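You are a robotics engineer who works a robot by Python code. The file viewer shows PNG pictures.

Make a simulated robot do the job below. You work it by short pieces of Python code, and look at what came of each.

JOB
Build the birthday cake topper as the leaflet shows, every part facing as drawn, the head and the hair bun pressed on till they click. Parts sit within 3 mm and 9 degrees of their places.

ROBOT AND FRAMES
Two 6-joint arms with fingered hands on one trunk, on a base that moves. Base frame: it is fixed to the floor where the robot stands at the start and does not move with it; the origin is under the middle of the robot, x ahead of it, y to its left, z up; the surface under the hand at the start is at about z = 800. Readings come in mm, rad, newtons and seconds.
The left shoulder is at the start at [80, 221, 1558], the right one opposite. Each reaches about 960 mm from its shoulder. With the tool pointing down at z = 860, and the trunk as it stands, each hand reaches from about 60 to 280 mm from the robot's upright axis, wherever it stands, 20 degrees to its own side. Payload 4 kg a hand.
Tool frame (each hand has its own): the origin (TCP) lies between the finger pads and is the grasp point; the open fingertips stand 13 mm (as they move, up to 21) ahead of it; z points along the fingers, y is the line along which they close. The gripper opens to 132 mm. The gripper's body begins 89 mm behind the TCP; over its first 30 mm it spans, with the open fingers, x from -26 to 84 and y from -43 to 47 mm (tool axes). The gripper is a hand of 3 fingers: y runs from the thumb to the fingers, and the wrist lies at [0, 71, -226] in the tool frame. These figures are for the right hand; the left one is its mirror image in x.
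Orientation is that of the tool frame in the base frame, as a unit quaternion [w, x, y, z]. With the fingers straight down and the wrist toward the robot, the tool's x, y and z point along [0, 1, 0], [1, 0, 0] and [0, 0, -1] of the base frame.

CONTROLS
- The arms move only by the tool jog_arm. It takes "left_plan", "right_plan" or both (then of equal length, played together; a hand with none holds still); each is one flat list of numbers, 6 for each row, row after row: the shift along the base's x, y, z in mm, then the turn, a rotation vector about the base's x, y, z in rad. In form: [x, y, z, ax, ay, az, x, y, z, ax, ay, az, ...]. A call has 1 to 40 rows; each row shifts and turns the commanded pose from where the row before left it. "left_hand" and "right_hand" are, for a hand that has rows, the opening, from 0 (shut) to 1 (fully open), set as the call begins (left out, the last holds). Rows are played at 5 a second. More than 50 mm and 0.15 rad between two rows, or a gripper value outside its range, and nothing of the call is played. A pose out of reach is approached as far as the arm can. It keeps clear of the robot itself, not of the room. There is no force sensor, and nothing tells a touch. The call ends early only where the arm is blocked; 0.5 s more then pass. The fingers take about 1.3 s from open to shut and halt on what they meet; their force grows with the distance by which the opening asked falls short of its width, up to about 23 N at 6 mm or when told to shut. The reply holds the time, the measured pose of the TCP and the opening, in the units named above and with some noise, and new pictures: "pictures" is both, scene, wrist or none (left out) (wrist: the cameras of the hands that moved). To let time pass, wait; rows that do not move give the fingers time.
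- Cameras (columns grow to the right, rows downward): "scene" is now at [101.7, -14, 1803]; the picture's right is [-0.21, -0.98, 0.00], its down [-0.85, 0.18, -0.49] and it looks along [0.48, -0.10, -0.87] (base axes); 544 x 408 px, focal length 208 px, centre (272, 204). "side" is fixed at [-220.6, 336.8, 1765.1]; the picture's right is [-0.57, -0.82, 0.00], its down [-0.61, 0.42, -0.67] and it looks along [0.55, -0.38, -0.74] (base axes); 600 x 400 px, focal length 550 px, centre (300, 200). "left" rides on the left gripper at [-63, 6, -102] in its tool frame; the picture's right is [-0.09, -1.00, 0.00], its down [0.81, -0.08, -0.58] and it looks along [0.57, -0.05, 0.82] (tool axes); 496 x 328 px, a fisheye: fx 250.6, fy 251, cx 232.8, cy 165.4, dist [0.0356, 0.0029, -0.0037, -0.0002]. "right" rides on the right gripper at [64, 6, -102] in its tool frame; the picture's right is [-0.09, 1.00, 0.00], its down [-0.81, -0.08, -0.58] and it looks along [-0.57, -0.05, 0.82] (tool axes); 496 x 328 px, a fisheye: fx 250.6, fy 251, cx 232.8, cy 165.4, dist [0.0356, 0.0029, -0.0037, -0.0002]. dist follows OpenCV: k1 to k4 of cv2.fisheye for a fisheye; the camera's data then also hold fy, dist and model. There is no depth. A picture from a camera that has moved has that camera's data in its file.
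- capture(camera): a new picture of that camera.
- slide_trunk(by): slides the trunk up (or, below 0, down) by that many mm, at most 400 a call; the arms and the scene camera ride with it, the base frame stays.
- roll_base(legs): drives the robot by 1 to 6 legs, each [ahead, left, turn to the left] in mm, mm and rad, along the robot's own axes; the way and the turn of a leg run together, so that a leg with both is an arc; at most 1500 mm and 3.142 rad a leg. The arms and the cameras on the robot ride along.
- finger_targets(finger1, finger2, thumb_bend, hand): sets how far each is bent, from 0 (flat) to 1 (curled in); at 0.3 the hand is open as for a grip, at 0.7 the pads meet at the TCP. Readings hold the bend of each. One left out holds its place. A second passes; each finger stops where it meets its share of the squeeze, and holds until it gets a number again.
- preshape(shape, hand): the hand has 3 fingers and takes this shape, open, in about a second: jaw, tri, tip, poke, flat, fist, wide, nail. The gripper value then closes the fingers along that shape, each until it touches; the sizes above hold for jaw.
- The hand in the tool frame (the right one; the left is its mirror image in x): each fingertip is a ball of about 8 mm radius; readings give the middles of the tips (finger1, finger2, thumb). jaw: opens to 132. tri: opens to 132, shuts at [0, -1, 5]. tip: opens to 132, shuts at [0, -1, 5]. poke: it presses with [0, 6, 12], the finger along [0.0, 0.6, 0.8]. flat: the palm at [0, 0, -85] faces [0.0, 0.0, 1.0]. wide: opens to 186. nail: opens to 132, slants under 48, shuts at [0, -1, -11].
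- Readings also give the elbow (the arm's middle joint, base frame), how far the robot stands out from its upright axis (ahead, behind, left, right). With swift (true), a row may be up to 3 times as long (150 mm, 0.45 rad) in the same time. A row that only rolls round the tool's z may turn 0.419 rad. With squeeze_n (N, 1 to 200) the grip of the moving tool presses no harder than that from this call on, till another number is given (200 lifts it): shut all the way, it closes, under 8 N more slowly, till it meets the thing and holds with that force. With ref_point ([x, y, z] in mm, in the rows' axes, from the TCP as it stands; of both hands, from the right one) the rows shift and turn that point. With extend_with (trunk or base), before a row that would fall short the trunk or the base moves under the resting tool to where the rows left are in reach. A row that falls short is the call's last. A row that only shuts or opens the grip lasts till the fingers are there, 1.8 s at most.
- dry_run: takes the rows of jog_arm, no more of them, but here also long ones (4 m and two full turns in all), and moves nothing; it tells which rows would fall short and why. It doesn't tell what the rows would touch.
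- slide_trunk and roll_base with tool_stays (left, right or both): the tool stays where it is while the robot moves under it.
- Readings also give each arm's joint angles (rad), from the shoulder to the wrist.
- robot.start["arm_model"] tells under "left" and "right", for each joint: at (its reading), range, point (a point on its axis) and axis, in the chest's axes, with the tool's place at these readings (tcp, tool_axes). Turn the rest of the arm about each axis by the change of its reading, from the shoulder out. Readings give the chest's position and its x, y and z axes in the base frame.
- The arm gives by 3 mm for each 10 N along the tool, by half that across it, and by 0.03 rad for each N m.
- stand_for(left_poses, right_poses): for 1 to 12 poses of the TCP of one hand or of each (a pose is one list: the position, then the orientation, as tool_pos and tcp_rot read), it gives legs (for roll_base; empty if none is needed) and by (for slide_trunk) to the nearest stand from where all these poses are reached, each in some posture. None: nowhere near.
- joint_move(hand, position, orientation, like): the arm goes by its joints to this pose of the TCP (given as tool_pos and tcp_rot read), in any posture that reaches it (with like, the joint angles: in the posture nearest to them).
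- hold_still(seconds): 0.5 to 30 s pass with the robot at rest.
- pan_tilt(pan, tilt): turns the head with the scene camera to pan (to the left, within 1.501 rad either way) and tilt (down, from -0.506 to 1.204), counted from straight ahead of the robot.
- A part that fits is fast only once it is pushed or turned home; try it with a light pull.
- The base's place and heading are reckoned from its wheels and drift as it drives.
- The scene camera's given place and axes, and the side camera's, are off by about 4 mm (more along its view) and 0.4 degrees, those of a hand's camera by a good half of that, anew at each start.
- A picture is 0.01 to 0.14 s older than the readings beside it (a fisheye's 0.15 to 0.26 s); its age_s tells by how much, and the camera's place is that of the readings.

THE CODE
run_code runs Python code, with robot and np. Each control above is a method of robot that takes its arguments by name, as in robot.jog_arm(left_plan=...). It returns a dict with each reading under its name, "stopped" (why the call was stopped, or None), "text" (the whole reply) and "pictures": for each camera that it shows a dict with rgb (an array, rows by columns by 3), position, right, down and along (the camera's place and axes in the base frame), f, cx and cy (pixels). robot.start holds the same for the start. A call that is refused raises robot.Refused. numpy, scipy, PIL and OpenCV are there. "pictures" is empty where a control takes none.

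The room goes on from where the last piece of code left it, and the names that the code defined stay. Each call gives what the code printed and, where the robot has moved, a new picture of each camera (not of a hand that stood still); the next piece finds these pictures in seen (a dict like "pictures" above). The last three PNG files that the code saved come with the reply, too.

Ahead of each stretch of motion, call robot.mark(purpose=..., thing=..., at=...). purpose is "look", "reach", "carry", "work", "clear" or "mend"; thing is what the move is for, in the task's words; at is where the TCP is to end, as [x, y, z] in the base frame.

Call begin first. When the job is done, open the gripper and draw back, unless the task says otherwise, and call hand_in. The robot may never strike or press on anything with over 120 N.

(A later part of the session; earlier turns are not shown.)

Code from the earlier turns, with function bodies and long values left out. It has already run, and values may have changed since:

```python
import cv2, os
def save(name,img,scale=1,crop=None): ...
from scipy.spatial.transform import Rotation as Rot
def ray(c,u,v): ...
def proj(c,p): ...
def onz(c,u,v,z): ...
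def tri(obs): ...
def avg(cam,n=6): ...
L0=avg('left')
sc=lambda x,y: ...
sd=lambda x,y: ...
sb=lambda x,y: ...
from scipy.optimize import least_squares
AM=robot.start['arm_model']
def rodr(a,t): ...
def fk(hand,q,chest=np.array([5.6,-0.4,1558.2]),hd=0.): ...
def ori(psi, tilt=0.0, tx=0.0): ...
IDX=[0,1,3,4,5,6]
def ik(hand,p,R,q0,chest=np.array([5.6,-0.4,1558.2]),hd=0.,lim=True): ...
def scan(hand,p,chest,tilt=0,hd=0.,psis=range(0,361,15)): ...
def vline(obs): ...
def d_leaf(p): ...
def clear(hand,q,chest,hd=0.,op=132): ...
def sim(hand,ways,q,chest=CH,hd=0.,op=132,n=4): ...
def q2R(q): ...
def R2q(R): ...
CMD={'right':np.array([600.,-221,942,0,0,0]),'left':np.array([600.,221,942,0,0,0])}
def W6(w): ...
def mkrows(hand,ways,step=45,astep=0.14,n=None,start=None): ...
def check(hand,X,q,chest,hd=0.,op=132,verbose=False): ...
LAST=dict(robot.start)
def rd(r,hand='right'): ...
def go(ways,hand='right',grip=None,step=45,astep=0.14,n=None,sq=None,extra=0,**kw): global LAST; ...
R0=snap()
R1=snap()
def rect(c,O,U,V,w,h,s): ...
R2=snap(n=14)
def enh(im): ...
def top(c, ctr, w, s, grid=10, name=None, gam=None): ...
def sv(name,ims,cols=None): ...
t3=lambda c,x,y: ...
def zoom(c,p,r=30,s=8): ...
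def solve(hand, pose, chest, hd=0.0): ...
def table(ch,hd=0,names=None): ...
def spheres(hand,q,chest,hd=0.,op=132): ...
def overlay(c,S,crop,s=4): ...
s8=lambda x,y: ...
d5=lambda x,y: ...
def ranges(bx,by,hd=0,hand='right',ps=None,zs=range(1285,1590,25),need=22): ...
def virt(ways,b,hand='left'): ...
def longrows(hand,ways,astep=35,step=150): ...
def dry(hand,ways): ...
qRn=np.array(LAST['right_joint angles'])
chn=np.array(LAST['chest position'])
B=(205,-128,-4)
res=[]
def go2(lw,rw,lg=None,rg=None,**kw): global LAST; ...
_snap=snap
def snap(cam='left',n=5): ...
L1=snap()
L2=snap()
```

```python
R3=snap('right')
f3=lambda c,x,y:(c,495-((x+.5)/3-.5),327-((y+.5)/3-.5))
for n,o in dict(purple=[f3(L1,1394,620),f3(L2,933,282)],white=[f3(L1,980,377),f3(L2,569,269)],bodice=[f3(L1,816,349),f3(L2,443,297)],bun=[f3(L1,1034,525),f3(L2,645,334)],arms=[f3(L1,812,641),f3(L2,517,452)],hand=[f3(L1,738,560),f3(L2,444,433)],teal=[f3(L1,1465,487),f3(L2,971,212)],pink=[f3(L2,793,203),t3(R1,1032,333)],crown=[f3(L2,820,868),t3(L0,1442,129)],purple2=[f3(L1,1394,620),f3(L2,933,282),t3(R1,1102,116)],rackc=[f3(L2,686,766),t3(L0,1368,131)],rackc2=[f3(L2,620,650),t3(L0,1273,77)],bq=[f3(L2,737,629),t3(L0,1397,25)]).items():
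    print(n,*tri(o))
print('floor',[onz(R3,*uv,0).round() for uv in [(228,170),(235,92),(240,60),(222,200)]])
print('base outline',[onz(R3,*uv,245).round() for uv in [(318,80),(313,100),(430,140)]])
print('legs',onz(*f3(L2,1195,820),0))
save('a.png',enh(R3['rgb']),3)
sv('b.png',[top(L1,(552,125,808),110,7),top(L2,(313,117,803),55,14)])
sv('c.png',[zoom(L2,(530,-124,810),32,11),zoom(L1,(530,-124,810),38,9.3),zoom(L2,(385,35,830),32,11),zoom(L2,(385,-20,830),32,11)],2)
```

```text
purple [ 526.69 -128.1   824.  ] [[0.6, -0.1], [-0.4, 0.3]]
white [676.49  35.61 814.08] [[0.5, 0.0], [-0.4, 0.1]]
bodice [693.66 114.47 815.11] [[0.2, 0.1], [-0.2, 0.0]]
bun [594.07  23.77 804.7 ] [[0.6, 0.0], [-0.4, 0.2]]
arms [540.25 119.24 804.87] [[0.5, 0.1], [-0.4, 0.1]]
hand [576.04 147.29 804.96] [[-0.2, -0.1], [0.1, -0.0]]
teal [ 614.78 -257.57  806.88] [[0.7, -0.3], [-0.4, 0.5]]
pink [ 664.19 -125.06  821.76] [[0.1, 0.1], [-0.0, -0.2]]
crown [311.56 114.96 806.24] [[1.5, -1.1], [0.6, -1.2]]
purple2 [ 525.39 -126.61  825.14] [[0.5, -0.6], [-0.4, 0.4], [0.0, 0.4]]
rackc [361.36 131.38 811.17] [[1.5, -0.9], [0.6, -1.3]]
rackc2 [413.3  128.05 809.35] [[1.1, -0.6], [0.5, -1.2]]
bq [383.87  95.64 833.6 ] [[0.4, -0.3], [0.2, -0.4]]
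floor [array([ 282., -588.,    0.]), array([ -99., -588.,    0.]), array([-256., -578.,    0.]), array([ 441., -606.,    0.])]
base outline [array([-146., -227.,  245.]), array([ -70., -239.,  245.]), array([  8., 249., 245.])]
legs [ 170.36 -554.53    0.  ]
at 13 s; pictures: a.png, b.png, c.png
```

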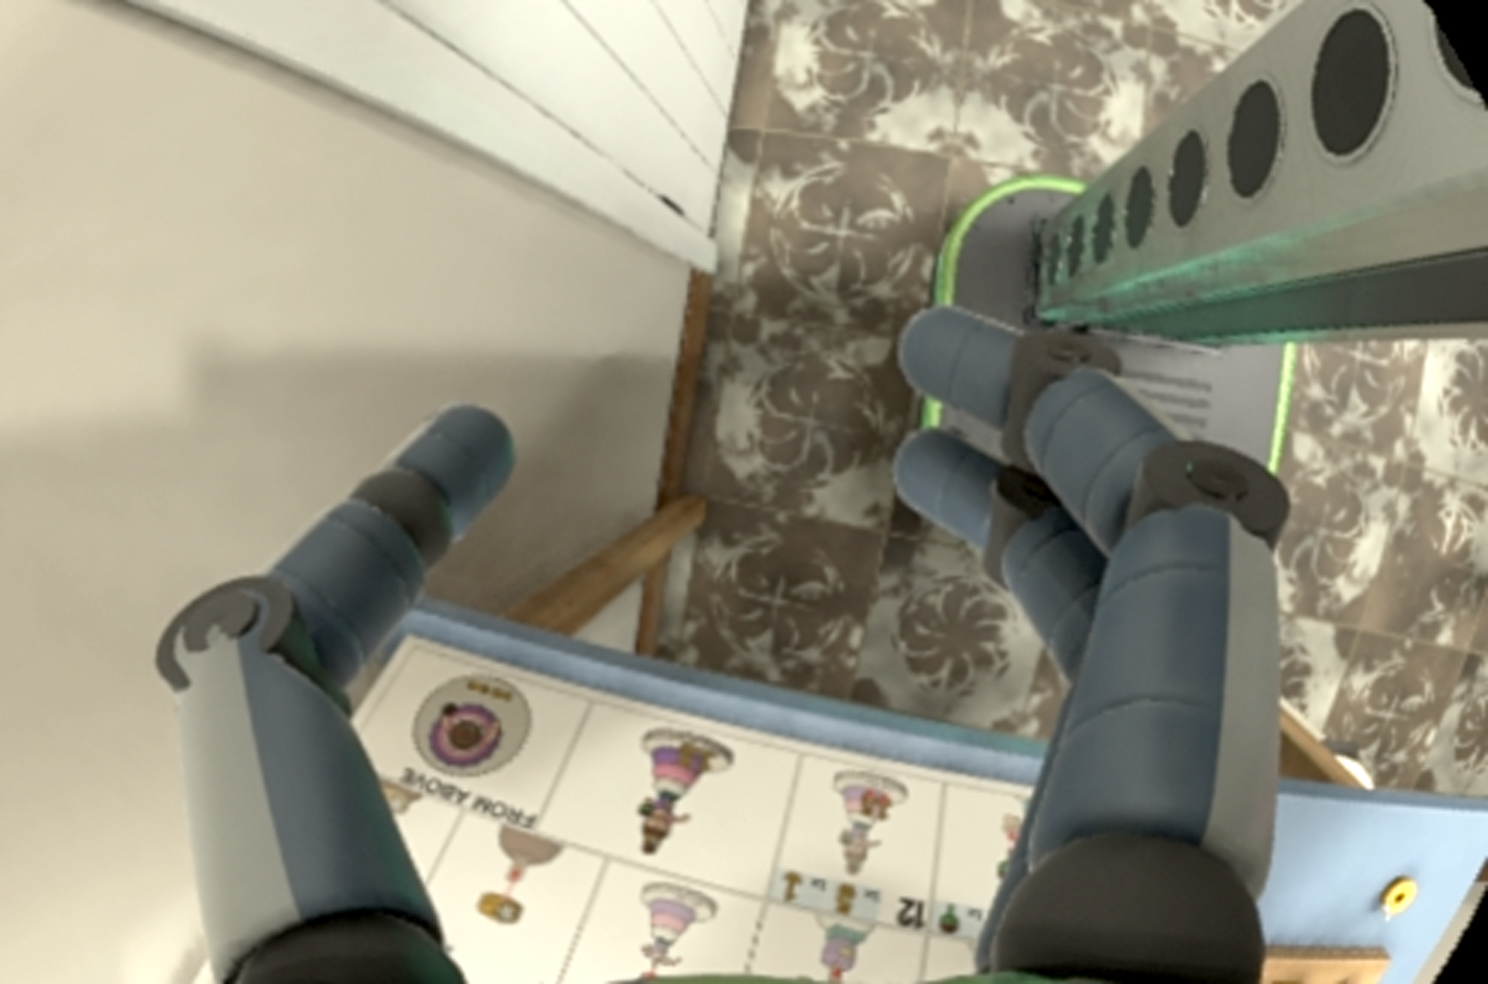

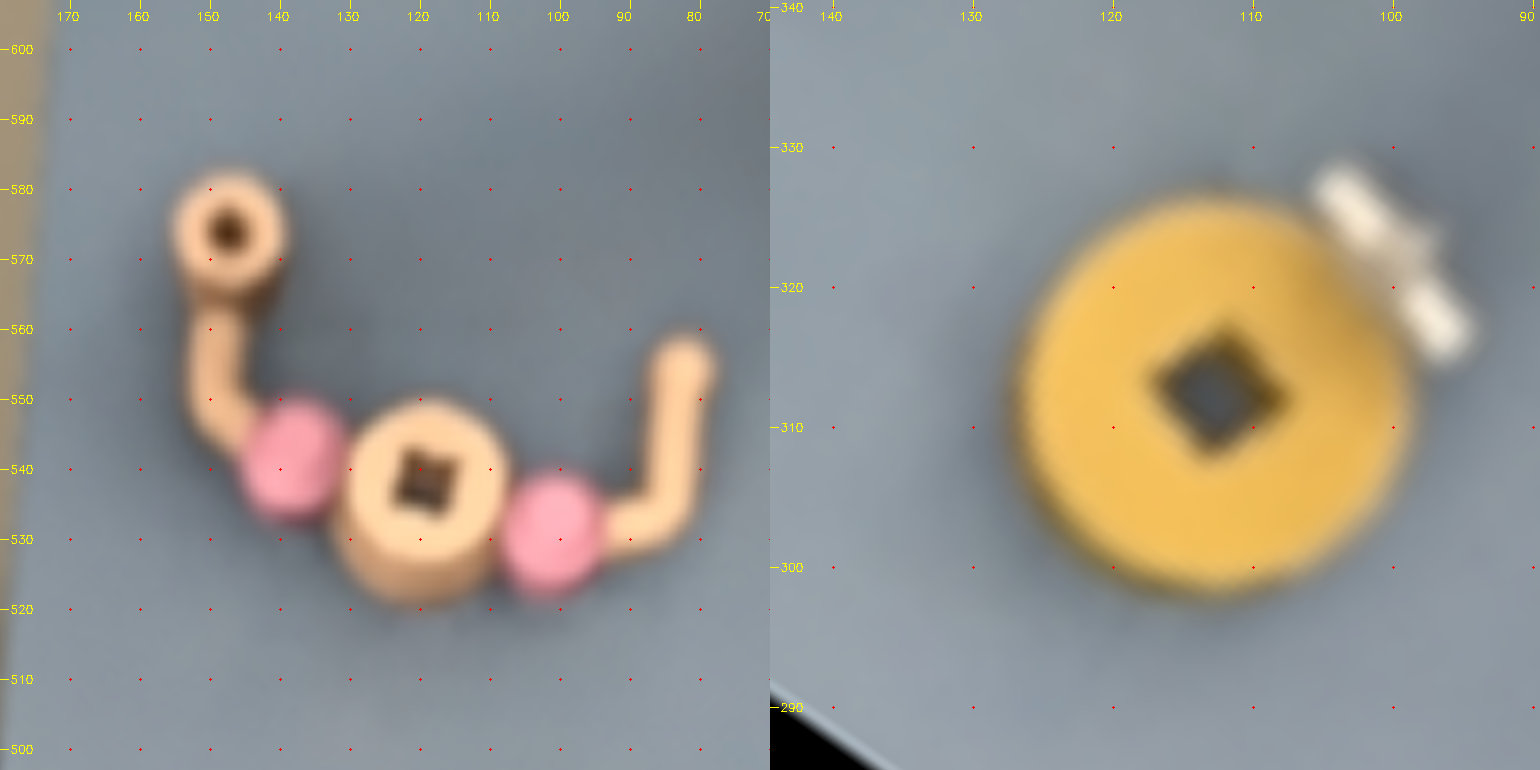

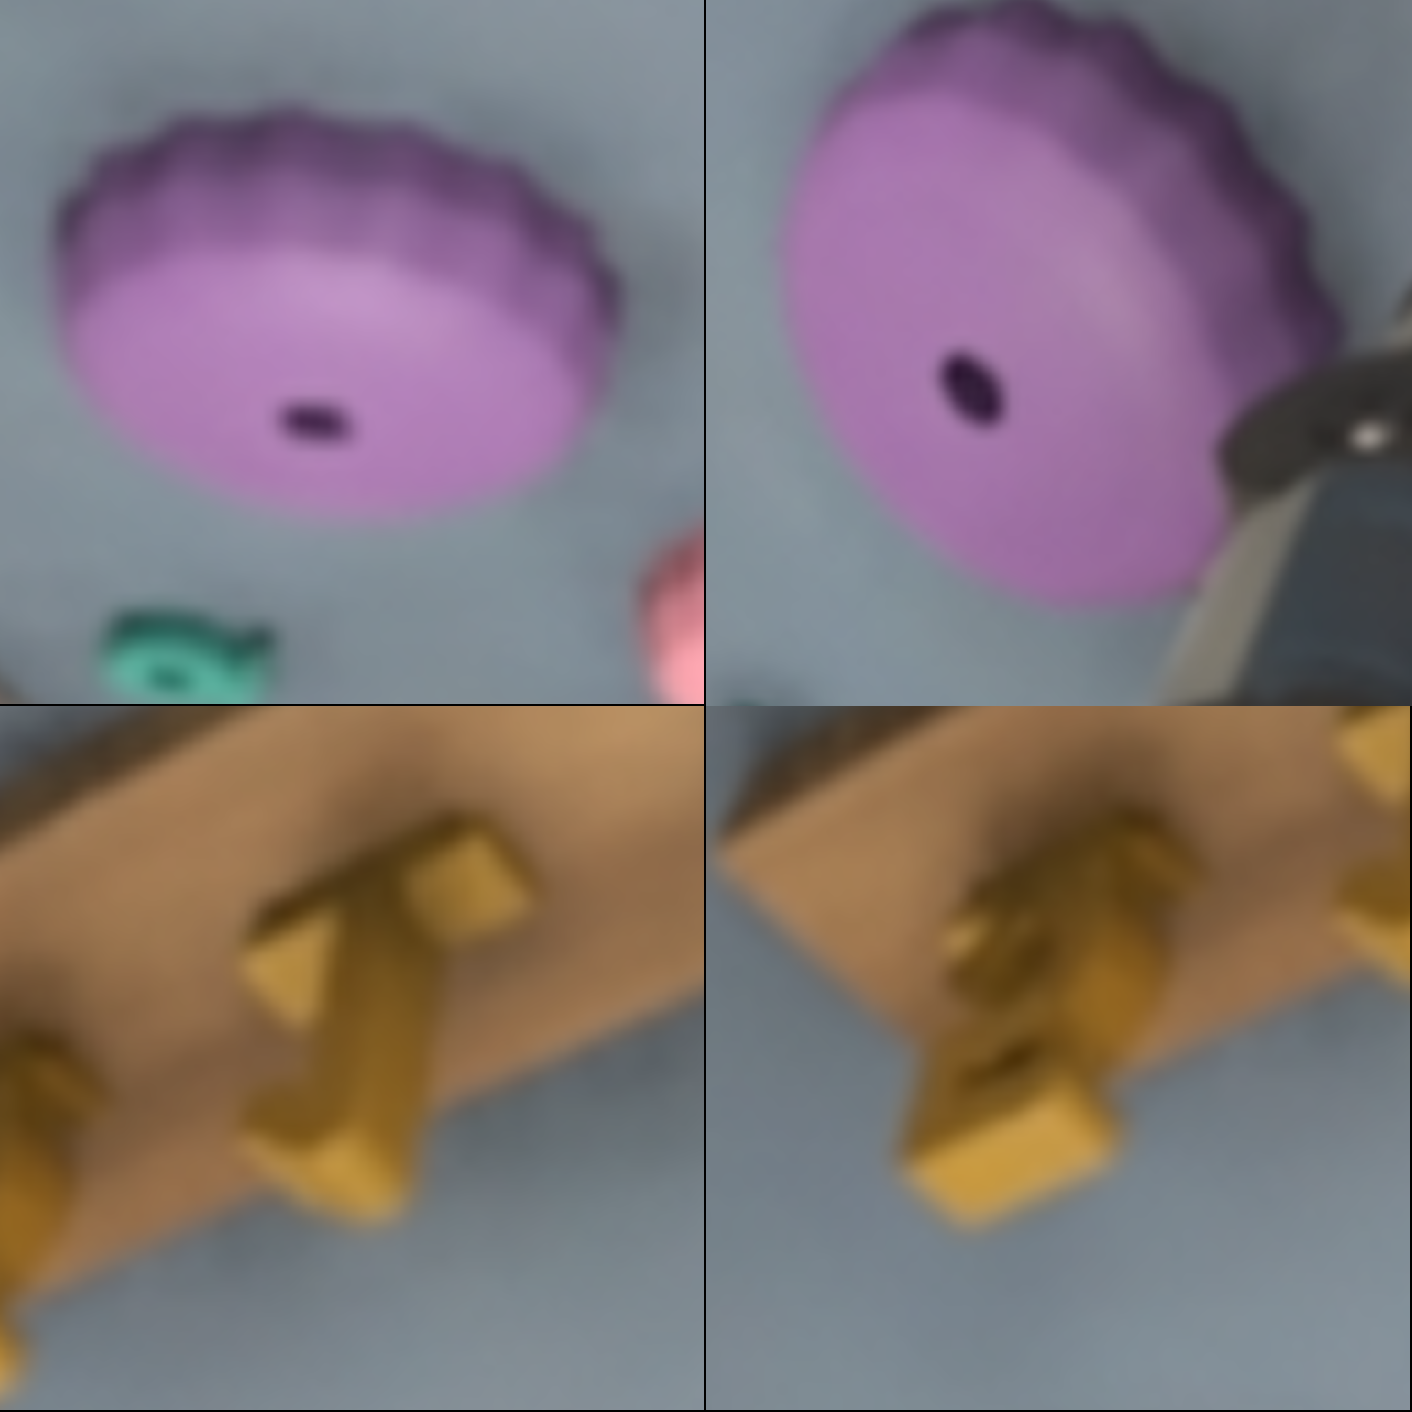

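```python
robot.mark(purpose='reach',thing='purple skirt',at=[542,-37,945])
r=robot.roll_base(legs=[[20,-122,0],[185,0,-0.07]]);LAST=r
print(r['text'])
L3=snap();S4=snap('scene');D4=snap('side')
save('a.png',L3['rgb'][::-1,::-1],3)
```

```text
clock: 15.9
left_tool_pos: [535.6, -38.0, 947.6]
left_tcp_rot: [0.033, 0.923, -0.375, 0.082]
left_opening: 131.8
left_shape: jaw
left_bend: [0.3, 0.3, 0.3]
left_fingertips: [[-12.1, 75.0, 5.0], [12.4, 74.9, 5.4], [0.5, -75.1, 3.9]]
left_joint angles: [-0.654, -0.435, 0.0, 2.018, -0.698, -1.417, -1.503]
left_elbow: [203.0, 167.7, 1201.5]
right_tool_pos: [215.5, -469.9, 1061.6]
right_tcp_rot: [-0.22, -0.03, 0.97, -0.103]
right_opening: 65.7
right_shape: jaw
right_bend: [0.5, 0.5, 0.5]
right_fingertips: [[12.2, 41.6, 5.3], [-12.3, 40.5, 4.6], [0.3, -41.8, 4.7]]
right_joint angles: [-0.129, -0.995, 0.0, 2.456, -0.925, -1.813, -1.819]
right_elbow: [-24.5, -372.1, 1320.5]
trunk travel left (down, up): [-811.0, 29.0]
robot x, y, heading: [202.6, -132.2, -0.071]
stands out: [390.0, 290.0, 369.0, 400.0]
chest position: [196.3, -130.4, 1558.7]
chest axes: [[0.9975, -0.0704, 0.0035], [0.0704, 0.9975, 0.0005], [-0.0035, -0.0002, 1.0]]
head pan, tilt: [-0.211, 1.056]
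at 16 s; pictures: scene, right, left, side, a.png
```

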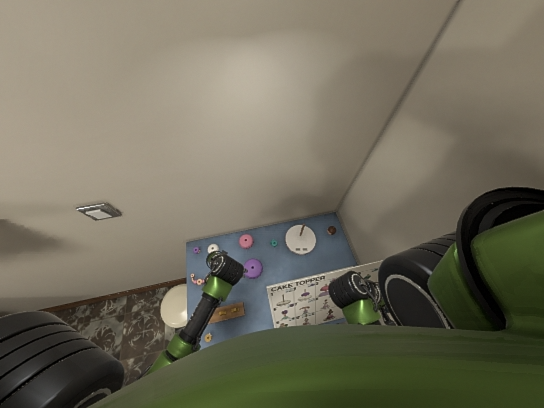

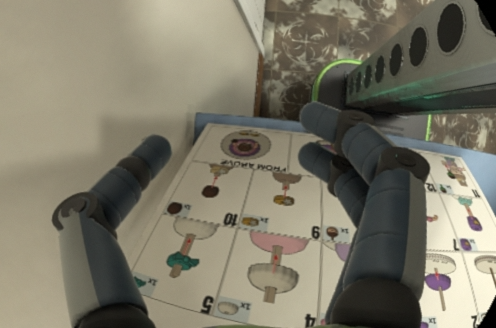

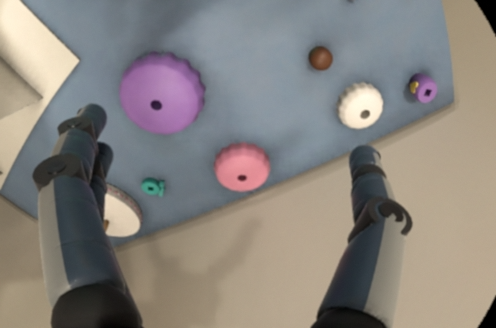

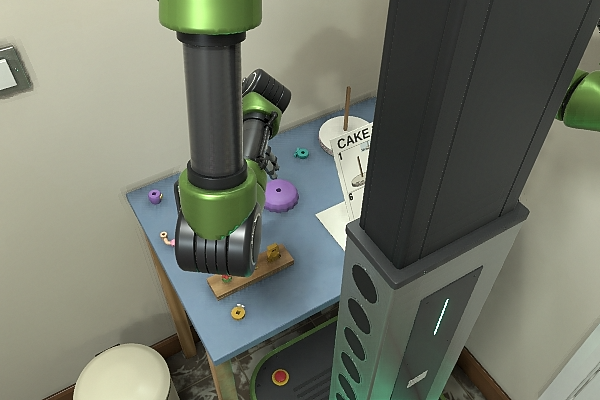

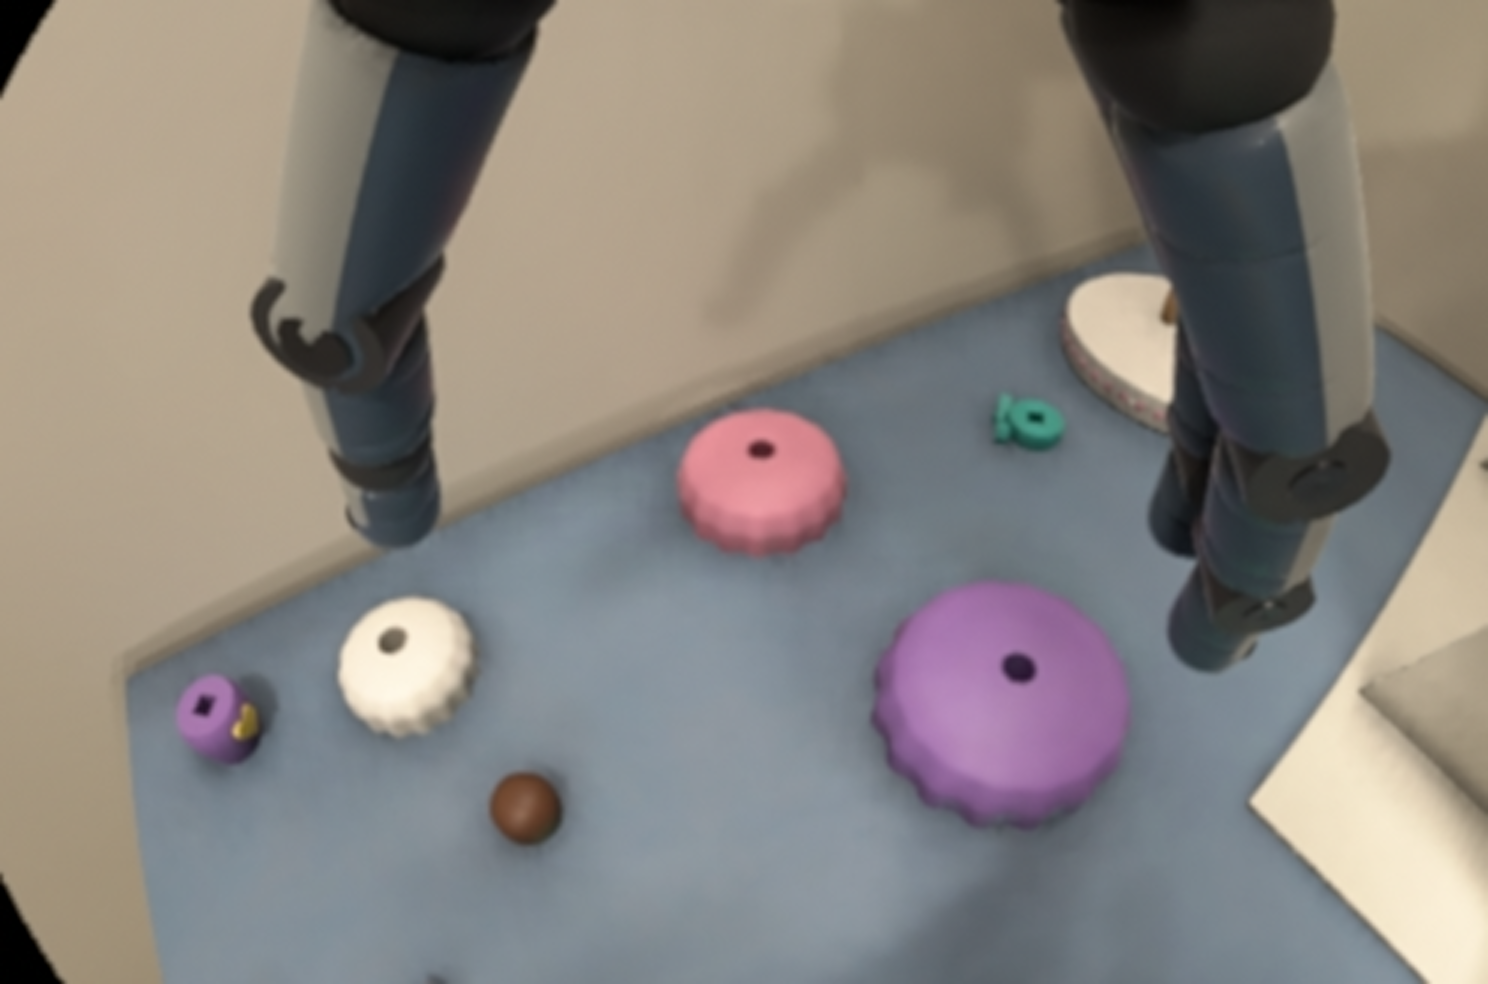

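```python
HD=-0.071
CMD['left']=W6((539.2,-39.1,945,-130+np.degrees(HD),-10));
CMD['right']=W6((*(np.array([202.6,-132.2])+rodr([0,0,1],HD)[:2,:2]@[44.2,-336.2]),1060,95+np.degrees(HD),-26,12))
rd(LAST,'left');rd(LAST,'right')
from scipy import ndimage as ndi
def hole(c,p,r=9.,s=10,ring=(6.8,8.8),show=None,lvl=0.5):
    p=np.array(p,float)
    for it in range(3):
        im=top(c,p,2*r,s,0);g=im.astype(float).max(2)
        n=g.shape[0];yy,xx=np.mgrid[:n,:n];rr=np.hypot(yy-r*s,xx-r*s)/s
        out=np.median(g[(rr>ring[0])&(rr<ring[1])]);inn=np.percentile(g[rr<4.5],35 if it else 10)
        m=(g<inn+(out-inn)*lvl)&(rr<ring[0]+1);lab,k=ndi.label(m)
        if k==0: return None
        m=lab==np.argmax(np.bincount(lab.ravel())[1:])+1
        cy,cx=ndi.center_of_mass(m);p=p+[r-cy/s,r-cx/s,0]
    z=((cy-yy[m])+1j*(cx-xx[m]));ang=np.degrees(np.angle(-(z**4).sum()))/4
    if show is not None:
        im=im.copy();cv2.drawContours(im,cv2.findContours(m.astype(np.uint8),0,1)[0],-1,(255,255,0),1);show.append(im)
    return proj(c,p),p,m.sum()/s/s,ang
for c,h,e in [(R0,'right',0),(R1,'right',0),(R2,'right',0),(R3,'right',0),(L0,'left',0),(L1,'left',0),(L2,'left',0),(L3,'left',1)]: c['hand']=h;c['ep']=e
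OBS=[];sh=[]
def addhole(name,z,o,**k):
    c,u,v=o;h=hole(c,onz(c,u,v,z),show=sh,**k);OBS.append((name,c,*h[0]));print(name,h[1],round(h[2],1),round(h[3],1))
for o in [t3(R1,1102,116),f3(L1,1394,620),f3(L2,933,282),f3(L3,1019,667)]: addhole('purple',824,o,r=11,ring=(8,10.5))
for o in [t3(R1,1032,333),f3(L2,793,203),f3(L3,761,449)]: addhole('pink',821,o,r=11,ring=(8,10.5))
for o in [t3(R1,1247,375),f3(L1,980,377),f3(L2,569,269),f3(L3,392,640)]: addhole('white',817,o,r=11,ring=(8,10.5))
for o in [t3(R1,1320,410),f3(L1,816,349),f3(L2,443,297),f3(L3,205,706)]: addhole('bodice',821,o)
for o in [t3(R0,752,332),t3(R1,825,216),f3(L1,1465,487),f3(L2,971,212),f3(L3,1036,417)]: addhole('teal',805,o)
for o in [t3(R1,1417,224),f3(L1,812,641),f3(L2,517,452)]: addhole('arms',807,o)
for o in [f3(L2,820,868),t3(L0,1442,129),t3(R3,1400,893)]: addhole('crown',804,o)
for o in [t3(L0,817,26),f3(L1,738,560),t3(R1,1418,279)]: addhole('hand',807,o,r=7,ring=(4.5,6.5))
sv('a.png',sh,8)
```

```text
t 15.9 stop None pos [535.6, -38.0, 947.6] dpos [-3.6  1.1  2.6] drot [-0.07 -0.12 -0.15] open 131.8 chest [196.3, -130.4, 1558.7] q [-0.65 -0.44  2.02 -0.7  -1.42 -1.5 ]
t 15.9 stop None pos [215.5, -469.9, 1061.6] dpos [-7.34  0.79  1.6 ] drot [ 0.06 -0.36 -0.14] open 65.7 chest [196.3, -130.4, 1558.7] q [-0.13 -1.    2.46 -0.92 -1.81 -1.82]
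purple [ 525.12 -126.1   824.  ] 100.2 39.5
purple [ 526.98 -128.9   824.  ] 95.9 -43.3
purple [ 526.69 -126.63  824.  ] 98.9 -31.6
purple [ 522.22 -130.43  824.  ] 105.2 -39.9
pink [ 664.69 -124.6   821.  ] 91.2 -44.3
pink [ 666.87 -126.39  821.  ] 102.4 12.3
pink [ 663.59 -130.49  821.  ] 94.5 41.3
white [670.66  40.48 817.  ] 95.7 41.9
white [673.06  35.95 817.  ] 93.3 -16.5
white [673.    37.52 817.  ] 99.5 12.6
white [669.91  37.06 817.  ] 100.6 -40.5
bodice [684.47 117.1  821.  ] 70.3 43.9
bodice [686.02 114.83 821.  ] 65.7 -37.3
bodice [683.83 116.57 821.  ] 66.8 -42.9
bodice [683.17 115.66 821.  ] 62.4 -39.2
teal [ 613.91 -257.85  805.  ] 69.3 33.6
teal [ 615.04 -258.12  805.  ] 65.6 38.5
teal [ 616.85 -263.15  805.  ] 72.5 42.0
teal [ 616.37 -259.5   805.  ] 93.6 -6.9
teal [ 613.07 -264.84  805.  ] 63.6 39.9
arms [536.21 122.07 807.  ] 63.3 -16.8
arms [538.52 119.29 807.  ] 64.5 -15.3
arms [538.29 120.44 807.  ] 63.4 -11.9
crown [312.24 112.64 804.  ] 52.3 35.4
crown [309.95 116.34 804.  ] 54.4 38.0
crown [307.76 113.78 804.  ] 57.8 30.8
hand [572.89 152.2  807.  ] 35.8 -40.2
hand [574.51 147.45 807.  ] 38.1 -39.8
hand [572.34 150.47 807.  ] 36.6 24.2
at 16 s; pictures: a.png
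```

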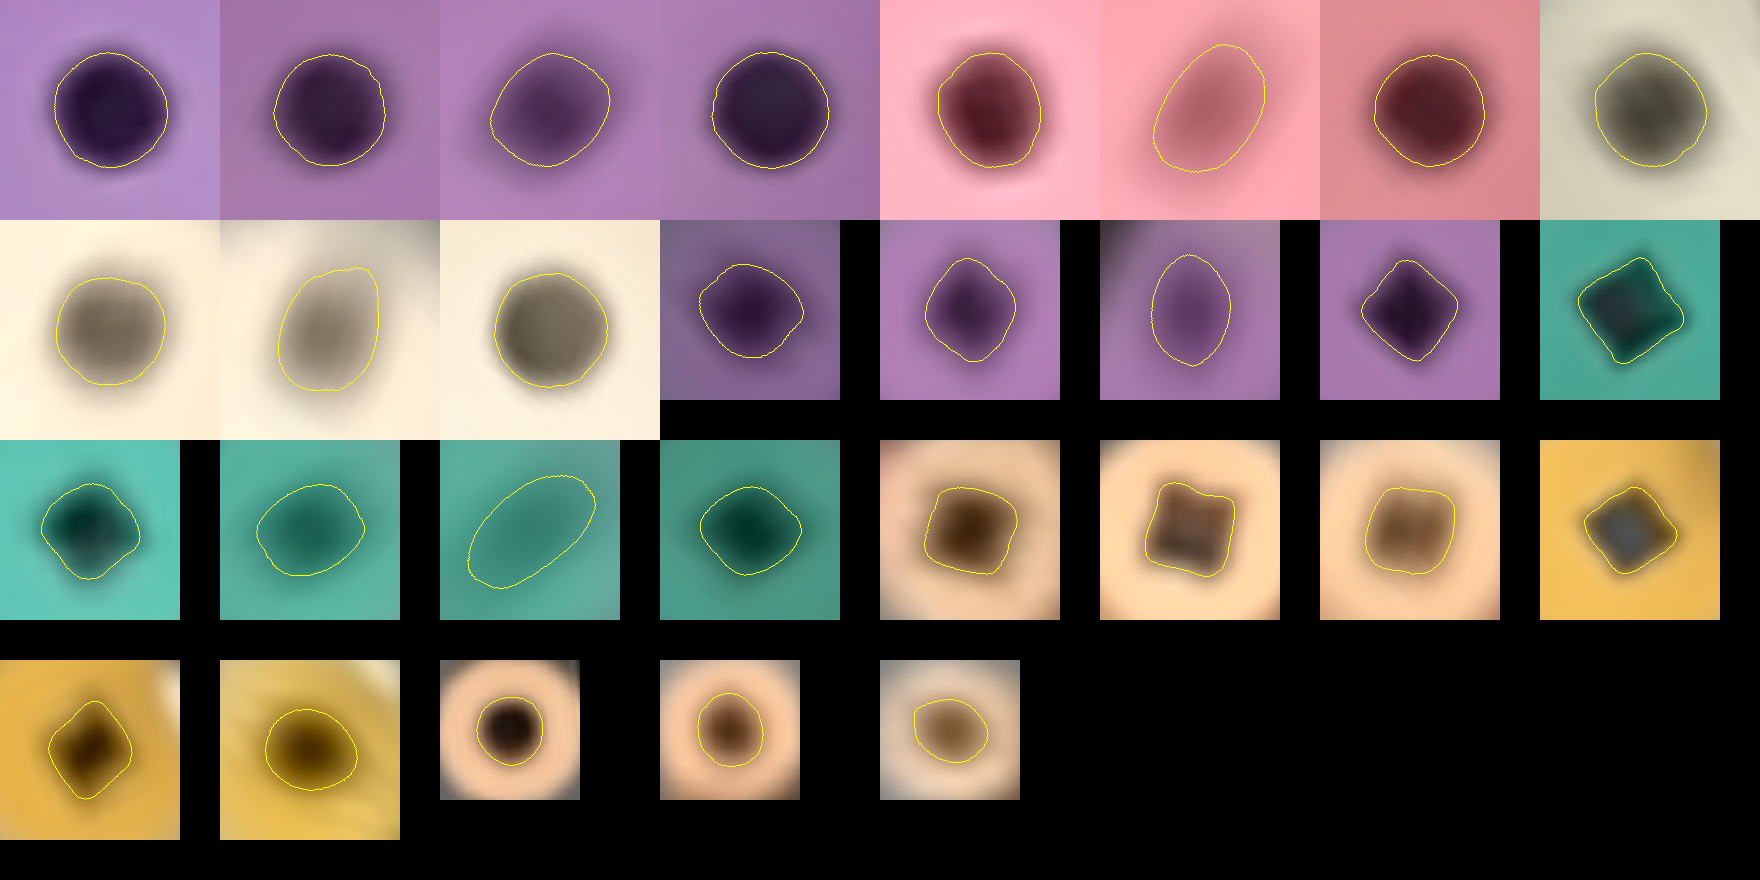

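```python
CAL={'left':np.zeros(6),'right':np.zeros(6),'odo':np.zeros(3)}
def cc(c,cal=None):
    cal=cal or CAL
    c=c.get('raw',c);A=np.stack([c['right'],c['down'],c['along']],1)
    u,_,vt=np.linalg.svd(A);A=u@vt
    m=cal[c['hand']];p=c['position']+A@m[:3];A=A@Rot.from_rotvec(np.radians(m[3:])).as_matrix()
    if c['ep']==0:
        o=cal['odo'];Rz=rodr([0,0,1],np.radians(o[2]));p=Rz@(p-[550,-100,0])+[550+o[0],-100+o[1],0];A=Rz@A
    d=dict(c);d.update(position=p,right=A[:,0],down=A[:,1],along=A[:,2],raw=c);return d
def bundle(extra=None,sig=0.25,verbose=True):
    names=sorted({o[0] for o in OBS});P0=[]
    for n in names:
        ob=[(cc(o[1]),o[2],o[3]) for o in OBS if o[0]==n];P0.append(tri(ob)[0] if len(ob)>1 else onz(*ob[0],820))
    x0=np.r_[CAL['left'],CAL['right'],CAL['odo'],np.ravel(P0)]
    sg=np.array([2,2,3,.25,.25,.25]*2+[6,6,.6])
    def f(x):
        cal={'left':x[:6],'right':x[6:12],'odo':x[12:15]};Pn=dict(zip(names,x[15:].reshape(-1,3)));cache={};r=[]
        for n,c,u,v in OBS:
            if id(c) not in cache: cache[id(c)]=cc(c,cal)
            r+=list((proj(cache[id(c)],Pn[n])-[u,v])/sig)
        return np.r_[r,x[:15]/sg,extra(cal,Pn) if extra else []]
    s=least_squares(f,x0,loss='soft_l1',f_scale=2.);x=s.x
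    CAL.update(left=x[:6],right=x[6:12],odo=x[12:15]);sd=np.sqrt(np.diag(np.linalg.inv(s.jac.T@s.jac)))
    PT=dict(zip(names,x[15:].reshape(-1,3)))
    if verbose:
        print({k:v for k,v in CAL.items()},'sd',sd[:15]);res=f(x)[:2*len(OBS)].reshape(-1,2)*sig
        for i,n in enumerate(names): print(n,PT[n],'sd',sd[15+3*i:18+3*i],'res',np.round([np.hypot(*res[k]) for k,o in enumerate(OBS) if o[0]==n],2))
    return PT
for n,os_ in dict(slot1=[t3(R0,605,585),t3(R1,644,98)],slot2=[t3(R0,597,642),t3(R1,581,80)],bun=[f3(L1,1034,525),f3(L2,645,334),f3(L3,526,808),t3(R1,1274,261)]).items():
    for o in os_: OBS.append((n,*o))
PT=bundle()
```

```text
{'left': array([ 5.01, -2.23, -1.25, -0.41, -0.35,  0.17]), 'right': array([-1.32,  1.57, -4.06, -0.05,  0.18,  0.15]), 'odo': array([-1.14, -1.35, -0.18])} sd [0.66 0.91 1.1  0.09 0.09 0.08 0.82 1.13 1.7  0.14 0.17 0.09 0.51 0.42 0.11]
arms [534.48 122.01 812.12] sd [0.71 0.55 1.4 ] res [0.22 0.33 0.33]
bodice [681.7  116.38 824.85] sd [0.72 0.44 1.55] res [0.79 0.37 0.47 0.06]
bun [589.14  26.54 809.53] sd [0.53 0.38 1.39] res [0.21 0.48 0.12 0.3 ]
crown [312.25 117.03 808.31] sd [0.92 0.98 1.51] res [0.21 0.16 0.5 ]
hand [569.44 149.5  813.47] sd [0.58 0.42 1.48] res [0.4  0.5  0.23]
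pink [ 662.14 -125.18  825.16] sd [0.69 0.43 1.52] res [0.03 0.51 0.24]
purple [ 523.   -125.26  826.29] sd [0.49 0.46 1.37] res [0.23 0.27 1.1  0.03]
slot1 [ 545.47 -358.43  819.13] sd [0.74 0.85 1.68] res [0.   0.01]
slot2 [ 536.   -390.98  819.53] sd [0.81 0.97 1.71] res [0.01 0.01]
teal [ 611.91 -258.8   808.87] sd [0.58 0.53 1.61] res [0.06 0.03 0.76 0.58 0.09]
white [667.12  39.13 822.41] sd [0.65 0.36 1.48] res [0.46 0.57 0.21 0.19]
at 16 s; pictures: none, as the robot has not moved
```

```python
L0['read']=robot.start;R0['read']=robot.start
VIEWS={'left':[L0,L1,L2,L3],'right':[R0,R1,R2,R3]}
MOUNT={}
def mount(h,verbose=False):
    ps=[];Rs=[]
    for c in VIEWS[h]:
        c=c.get('raw',c);r=c['read'];Rt=q2R(r[h+'_tcp_rot']);A=np.stack([c['right'],c['down'],c['along']],1)
        ps.append(Rt.T@(c['position']-r[h+'_tool_pos']));Rs.append(Rt.T@A)
    MOUNT[h]=(np.mean(ps,0),Rot.from_matrix(Rs).mean().as_matrix())
    if verbose: print(h,np.array(ps),np.degrees((Rot.from_matrix(Rs)*Rot.from_matrix(MOUNT[h][1]).inv()).as_rotvec()))
def tool(c):
    # tool pose from the (uncorrected) camera place
    c=c.get('raw',c);p,Rm=MOUNT[c['hand']];A=np.stack([c['right'],c['down'],c['along']],1);Rt=A@Rm.T
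    return c['position']-Rt@p,Rt
for h in VIEWS: mount(h,True)
def ballpts(c,p,r,n=60):
    d=p-c['position'];D=np.linalg.norm(d);d=d/D;a=np.cross(d,[0.3,0.5,1]);a/=np.linalg.norm(a);b=np.cross(d,a);t=np.linspace(0,2*np.pi,n)[:,None]
    k=r/np.sqrt(D*D-r*r)*D
    return p+k*(np.cos(t)*a+np.sin(t)*b)
def zoomo(c,p,curves,r=30,s=8,e=True):
    u,v=proj(c,p);im=zoom(c,p,r,s);im=enh(im).copy() if e else im.copy()
    for k,(pts,col) in enumerate(curves):
        for a in pts:
            x=(a-[u-r,v-r])*s;cv2.circle(im,(int(round(x[0])),int(round(x[1]))),1,col,-1)
    return im
ims=[]
for c in (L2,R1):
    p,Rt=tool(c);c2=cc(c);c2r=dict(c2);
    for tp in c['read'][c['hand']+'_fingertips']:
        w=p+Rt@tp;c1=dict(c);c1['ep']=1;c1=cc(c1)
        ims.append(zoomo(c,w,[(proj(c,ballpts(c,w,8)),(255,0,0)),(proj(c1,ballpts(c1,w,8)),(255,255,0))]))
sv('a.png',ims,3)
```

```text
left [[ -63.02    6.52 -100.5 ]
 [ -62.96    7.05 -101.3 ]
 [ -63.4     3.95 -100.66]
 [ -62.96    6.22 -100.76]] [[-0.04 -0.   -0.08]
 [ 0.05  0.12 -0.  ]
 [ 0.03 -0.07  0.08]
 [-0.04 -0.05  0.  ]]
right [[  64.04    5.06 -101.72]
 [  64.5     6.14 -100.32]
 [  64.09    7.89 -101.62]
 [  64.8     6.46 -101.38]] [[-0.13 -0.1   0.15]
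 [-0.03 -0.09  0.03]
 [ 0.11  0.05 -0.11]
 [ 0.05  0.14 -0.07]]
at 16 s; pictures: a.png
```

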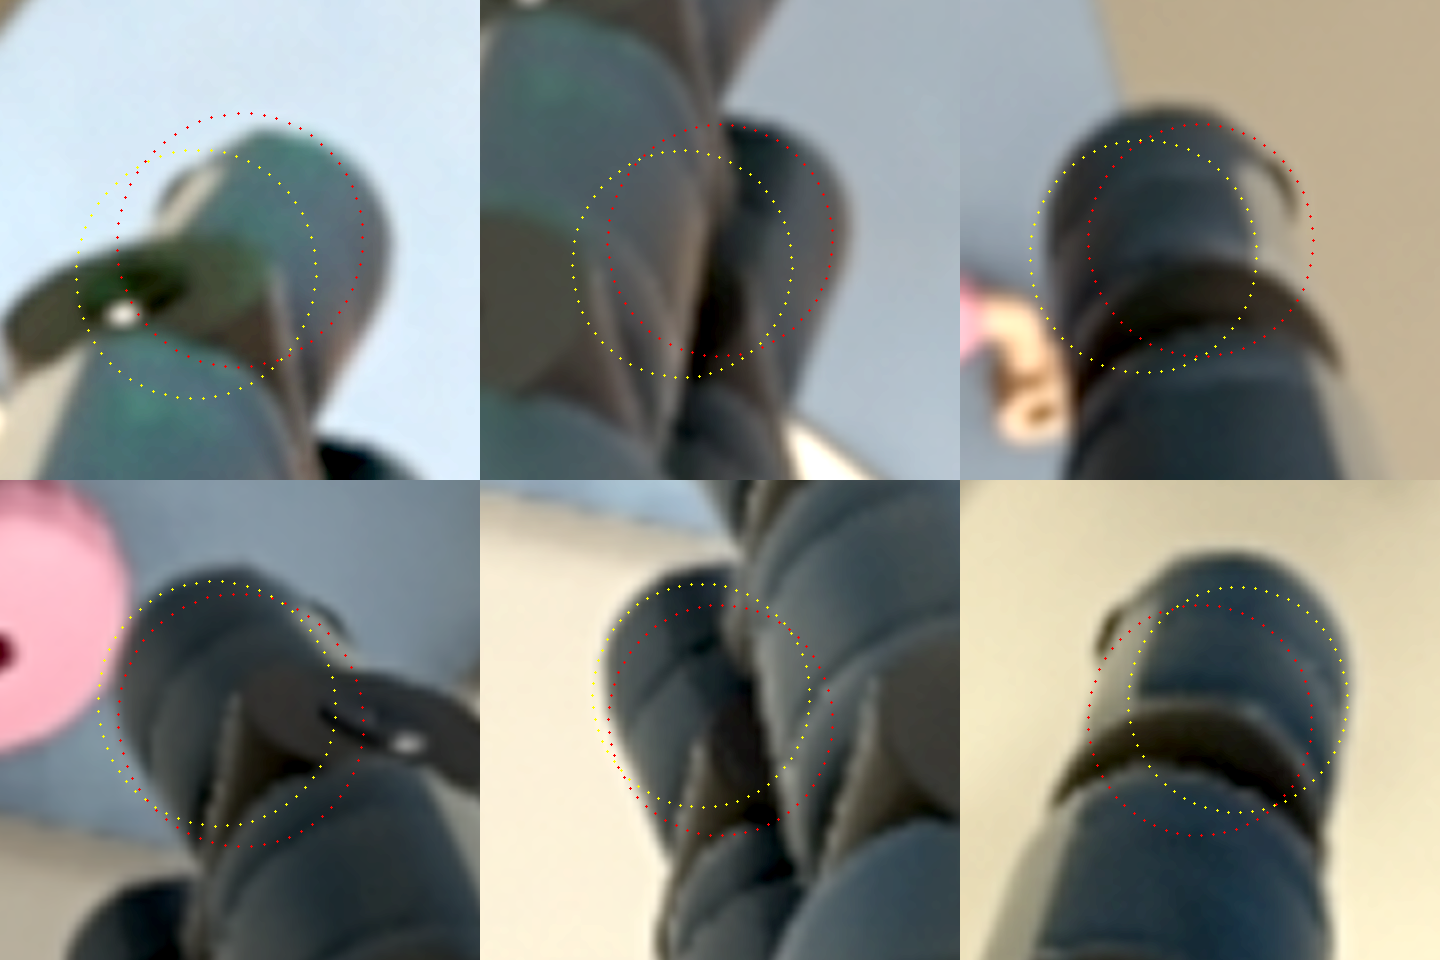

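```python
for i in range(3):
    r=robot.hold_still(seconds=0.5);LAST=r
    c=snap(n=3);c['hand']='left';c['ep']=1
    h=hole(c,[522.2,-130.4,824],r=11,ring=(8,10.5))
    print(r['left_tool_pos'],r['left_tcp_rot'],c['position'],np.round(c['along']*1000,1),h[0],tool(c)[0],r['left_fingertips'],r['chest position'],r['robot x, y, heading'])
print(L3['position'],np.round(L3['along']*1000,1),hole(L3,[522.2,-130.4,824],r=11,ring=(8,10.5))[0])
```

```text
[538.7, -37.9, 945.4] [0.033, 0.923, -0.375, 0.081] [ 479.2   13.8 1033.7] [ 540.5 -455.3 -707.5] [155.92 105.15] [540.15 -37.56 945.25] [[-12.1, 75.0, 5.0], [12.4, 74.9, 5.4], [0.5, -75.1, 3.9]] [204.3, -129.4, 1558.3] [202.6, -133.7, -0.067]
[538.4, -37.8, 945.5] [0.033, 0.923, -0.375, 0.081] [ 478.9   13.9 1033.7] [ 540.6 -455.4 -707.3] [157.14 105.58] [539.86 -37.47 945.27] [[-12.1, 75.0, 5.0], [12.4, 74.9, 5.4], [0.5, -75.1, 3.9]] [204.0, -129.3, 1558.3] [202.4, -133.7, -0.067]
[539.5, -37.1, 946.5] [0.033, 0.923, -0.375, 0.081] [ 476.6   15.8 1034.3] [ 540.7 -456.1 -706.8] [156.78 105.43] [537.57 -35.66 945.92] [[-12.1, 75.0, 5.0], [12.4, 74.9, 5.4], [0.5, -75.1, 3.9]] [201.2, -129.1, 1557.5] [202.4, -133.7, -0.067]
[ 474.1   13.1 1035.7] [ 543.3 -455.6 -705.2] [155.7  104.79]
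at 17 s; pictures: scene, right, left, side
```

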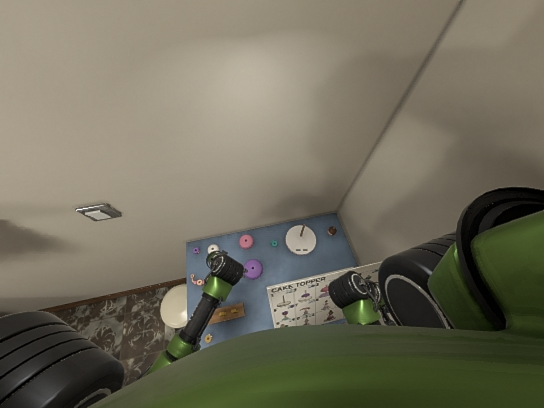

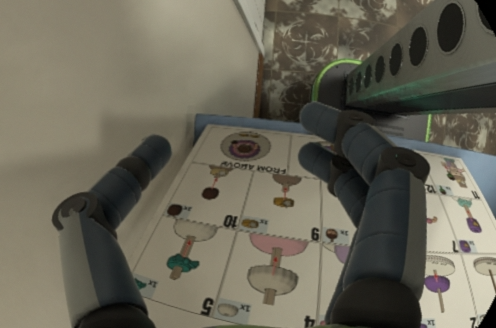

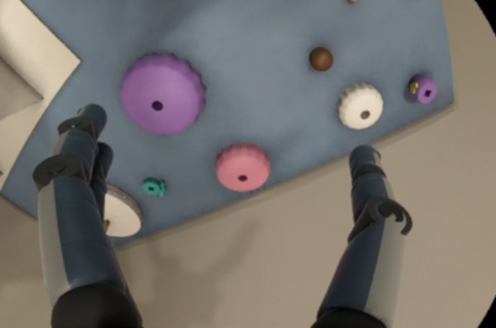

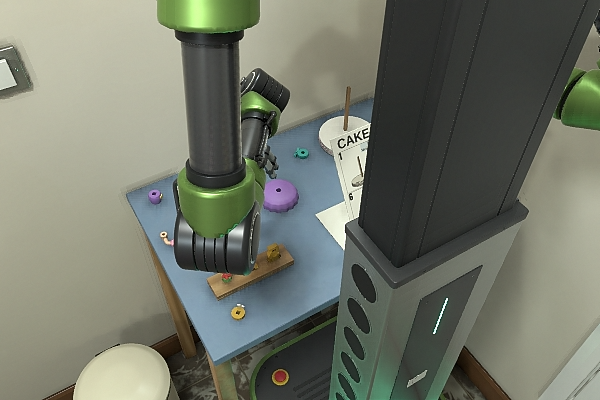

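```python
for t in (2,0.5,0.5):
    r=robot.hold_still(seconds=t);LAST=r
    c=snap(n=3);c['hand']='left';c['ep']=1
    h=hole(c,[522.2,-130.4,824],r=11,ring=(8,10.5))
    print(r['clock'],r['left_tool_pos'],r['left_tcp_rot'],c['position'],np.round(c['along']*1000,1),h[0],h[1],tool(c)[0],r['chest position'],r['robot x, y, heading'],c['age_s'])
```

```text
19.4 [539.6, -37.1, 946.5] [0.033, 0.923, -0.375, 0.081] [ 476.7   15.8 1034.3] [ 540.6 -456.1 -706.9] [156.73 105.41] [ 524.88 -126.56  824.  ] [537.66 -35.66 945.91] [201.3, -129.1, 1557.5] [202.4, -133.7, -0.067] 0.254
19.9 [539.6, -37.1, 946.5] [0.033, 0.923, -0.375, 0.081] [ 476.7   15.8 1034.3] [ 540.6 -456.1 -706.9] [156.71 105.41] [ 524.86 -126.57  824.  ] [537.66 -35.66 945.91] [201.3, -129.1, 1557.5] [202.4, -133.7, -0.067] 0.229
20.5 [539.6, -37.1, 946.5] [0.033, 0.923, -0.375, 0.081] [ 476.7   15.8 1034.3] [ 540.6 -456.1 -706.9] [156.72 105.41] [ 524.87 -126.56  824.  ] [537.66 -35.66 945.91] [201.4, -129.1, 1557.5] [202.4, -133.7, -0.067] 0.237
at 20 s; pictures: scene, side
```

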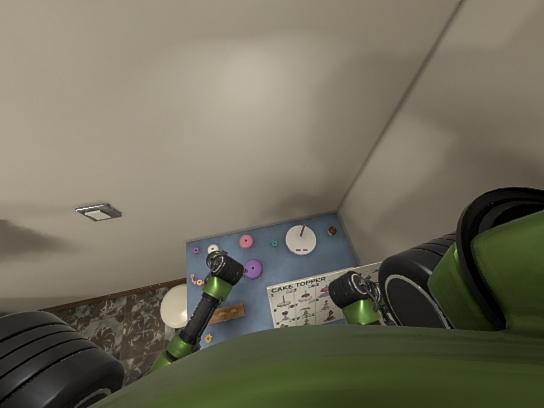

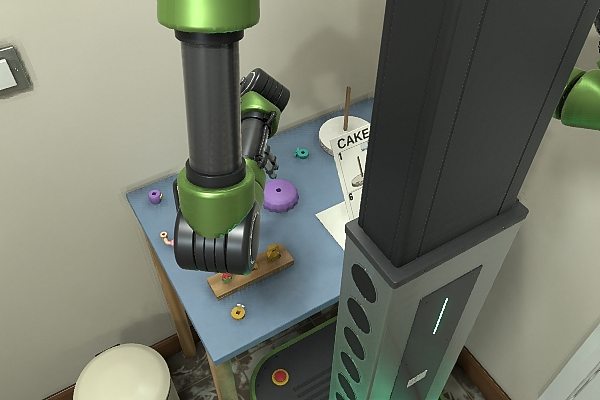

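```python
L4=snap(n=8);L4['hand']='left';L4['ep']=1
VIEWS['left']=[L0,L1,L2,L4]
MOUNT['left']=(np.array([-63.2,6.0,-101.4]),MOUNT['left'][1]);MOUNT['right']=(np.array([64.2,6.2,-101.5]),MOUNT['right'][1])
def prior_pose(c):
    # mean of the camera's given place and the place that follows from the TCP reading
    if 'pp' in c: return c['pp']
    h=c['hand'];A=np.stack([c['right'],c['down'],c['along']],1);u,_,vt=np.linalg.svd(A);A=u@vt
    r=c['read'];Rt=q2R(r[h+'_tcp_rot']);p,Rm=MOUNT[h]
    A2=Rot.from_matrix([A,Rt@Rm]).mean().as_matrix()
    c['pp']=((c['position']+np.array(r[h+'_tool_pos'])+A2@Rm.T@p)/2,A2);return c['pp']
def cc(c,cal=None,dv=None):
    cal=cal or CAL;c=c.get('raw',c);p,A=prior_pose(c)
    dv=c.get('dv',np.zeros(6)) if dv is None else dv
    p=p+dv[:3];A=Rot.from_rotvec(np.radians(dv[3:])).as_matrix()@A
    if c['ep']==0:
        o=cal['odo'];Rz=rodr([0,0,1],np.radians(o[2]));p=Rz@(p-[550,-100,0])+[550+o[0],-100+o[1],0];A=Rz@A
    pm,Rm=MOUNT[c['hand']];Rt=A@Rm.T;tcp=p-Rt@pm
    m=cal[c['hand']];p=p+A@m[:3];A=A@Rot.from_rotvec(np.radians(m[3:])).as_matrix()
    d=dict(c);d.update(position=p,right=A[:,0],down=A[:,1],along=A[:,2],raw=c,tcp=tcp,Rt=Rt);return d
def bundle(sig=0.2,verbose=True,extra=None):
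    names=sorted({o[0] for o in OBS});P0=[];vs=[]
    for o in OBS:
        if not any(o[1] is v for v in vs): vs.append(o[1])
    for n in names:
        ob=[(cc(o[1]),o[2],o[3]) for o in OBS if o[0]==n];P0.append(tri(ob)[0] if len(ob)>1 else onz(*ob[0],820))
    nv=len(vs);x0=np.r_[CAL['left'],CAL['right'],CAL['odo'],np.ravel([v.get('dv',np.zeros(6)) for v in vs]),np.ravel(P0)]
    sg=np.r_[[1.2,1.2,2.5,.25,.25,.25]*2+[6,6,.6],[.8,.8,.6,.08,.08,.08]*nv];k0=15+6*nv
    grp=[([names.index(o[0]) for o in OBS if o[1] is v],np.array([o[2:4] for o in OBS if o[1] is v])) for v in vs]
    def f(x):
        cal={'left':x[:6],'right':x[6:12],'odo':x[12:15]};Pn=x[k0:].reshape(-1,3);r=[]
        for i,v in enumerate(vs): r.append(((proj(cc(v,cal,x[15+6*i:21+6*i]),Pn[grp[i][0]])-grp[i][1])/sig).ravel())
        return np.r_[np.concatenate(r),x[:k0]/sg,extra(cal,dict(zip(names,Pn))) if extra else []]
    s=least_squares(f,x0,loss='soft_l1',f_scale=2.,x_scale='jac',max_nfev=25);x=s.x
    CAL.update(left=x[:6],right=x[6:12],odo=x[12:15]);sd=np.sqrt(np.diag(np.linalg.inv(s.jac.T@s.jac)))
    for i,v in enumerate(vs): v['dv']=x[15+6*i:21+6*i]
    PT=dict(zip(names,x[k0:].reshape(-1,3)))
    if verbose:
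        print({k:v for k,v in CAL.items()},'sd',sd[:15])
        for v in vs[-verbose*8:]: print(v['hand'],v['dv'])
        for i,n in enumerate(names): print(n,PT[n],'sd',sd[k0+3*i:k0+3+3*i],'res',np.round([np.hypot(*(proj(cc(o[1]),PT[n])-o[2:4])) for o in OBS if o[0]==n],2))
    return PT
OBS=[o for o in OBS if o[1] is not L3]
for k in CAL: CAL[k]=CAL[k]*0
def autohole(c,names,show=None):
    c2=cc(c)
    for n in names:
        k=dict(r=11,ring=(8,10.5)) if n in('purple','pink','white') else dict(r=7,ring=(4.5,6.5)) if n=='hand' else {}
        h=hole(c2,PT[n],show=show,**k);OBS.append((n,c,*h[0]))
autohole(L4,['purple','pink','white','bodice','teal'])
PT=bundle()
def circ(p,r,n=90):
    t=np.linspace(0,2*np.pi,n,endpoint=False);return np.array(p)+r*np.stack([np.cos(t),np.sin(t),0*t],1)
ims=[]
for c in (L2,L4):
    c=cc(c);p=PT['purple']
    ims.append(zoomo(c,p-[0,0,14],[(proj(c,circ(p-[0,0,28],46)),(255,0,0)),(proj(c,circ(p-[0,0,9],41)),(255,255,0))],r=30 if c['ep']==0 else 48,s=13 if c['ep']==0 else 8))
sv('a.png',ims)
```

```text
{'left': array([ 0.43, -0.84, -2.44, -0.08,  0.13, -0.06]), 'right': array([ 0.14,  0.55,  0.11, -0.12,  0.06,  0.03]), 'odo': array([-0.55,  1.14,  0.01])} sd [0.78 1.03 1.28 0.12 0.13 0.12 0.81 1.01 1.49 0.15 0.15 0.11 1.15 1.14 0.14]
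right [-0.03  0.06 -0.13 -0.01  0.02  0.  ]
left [ 0.22  0.66  0.19  0.02 -0.02  0.05]
left [-0.45 -0.14  0.13 -0.   -0.02 -0.06]
right [-0.03 -0.19  0.05 -0.01  0.    0.  ]
left [ 0.08 -0.37 -0.03 -0.01 -0.01  0.02]
right [ 0.18  0.04  0.11  0.02 -0.02 -0.01]
left [ 0.01 -0.02 -0.32 -0.    0.01 -0.  ]
arms [535.67 122.7  809.15] sd [1.21 1.14 1.66] res [0.02 0.03 0.04]
bodice [684.03 118.77 822.19] sd [1.22 1.16 1.78] res [0.12 0.06 0.08 0.03]
bun [590.54  27.22 807.63] sd [1.16 1.11 1.66] res [0.12 0.08 0.31]
crown [309.27 114.63 806.85] sd [1.45 1.5  1.79] res [0.03 0.03 0.04]
hand [571.55 150.96 809.21] sd [1.19 1.13 1.76] res [0.   0.05 0.08]
pink [ 663.45 -123.59  824.16] sd [1.2  1.15 1.78] res [0.04 0.21 0.1 ]
purple [ 524.9  -124.84  826.02] sd [1.11 1.12 1.62] res [0.04 0.05 0.05 0.04]
slot1 [ 548.8  -355.74  817.69] sd [1.39 1.44 1.79] res [0. 0.]
slot2 [ 539.55 -388.25  817.91] sd [1.44 1.53 1.84] res [0.   0.01]
teal [ 614.02 -256.47  808.07] sd [1.26 1.25 1.91] res [0.01 0.08 0.04 0.06 0.03]
white [668.99  40.53 820.33] sd [1.18 1.1  1.74] res [0.06 0.1  0.03 0.09]
at 20 s; pictures: a.png
```

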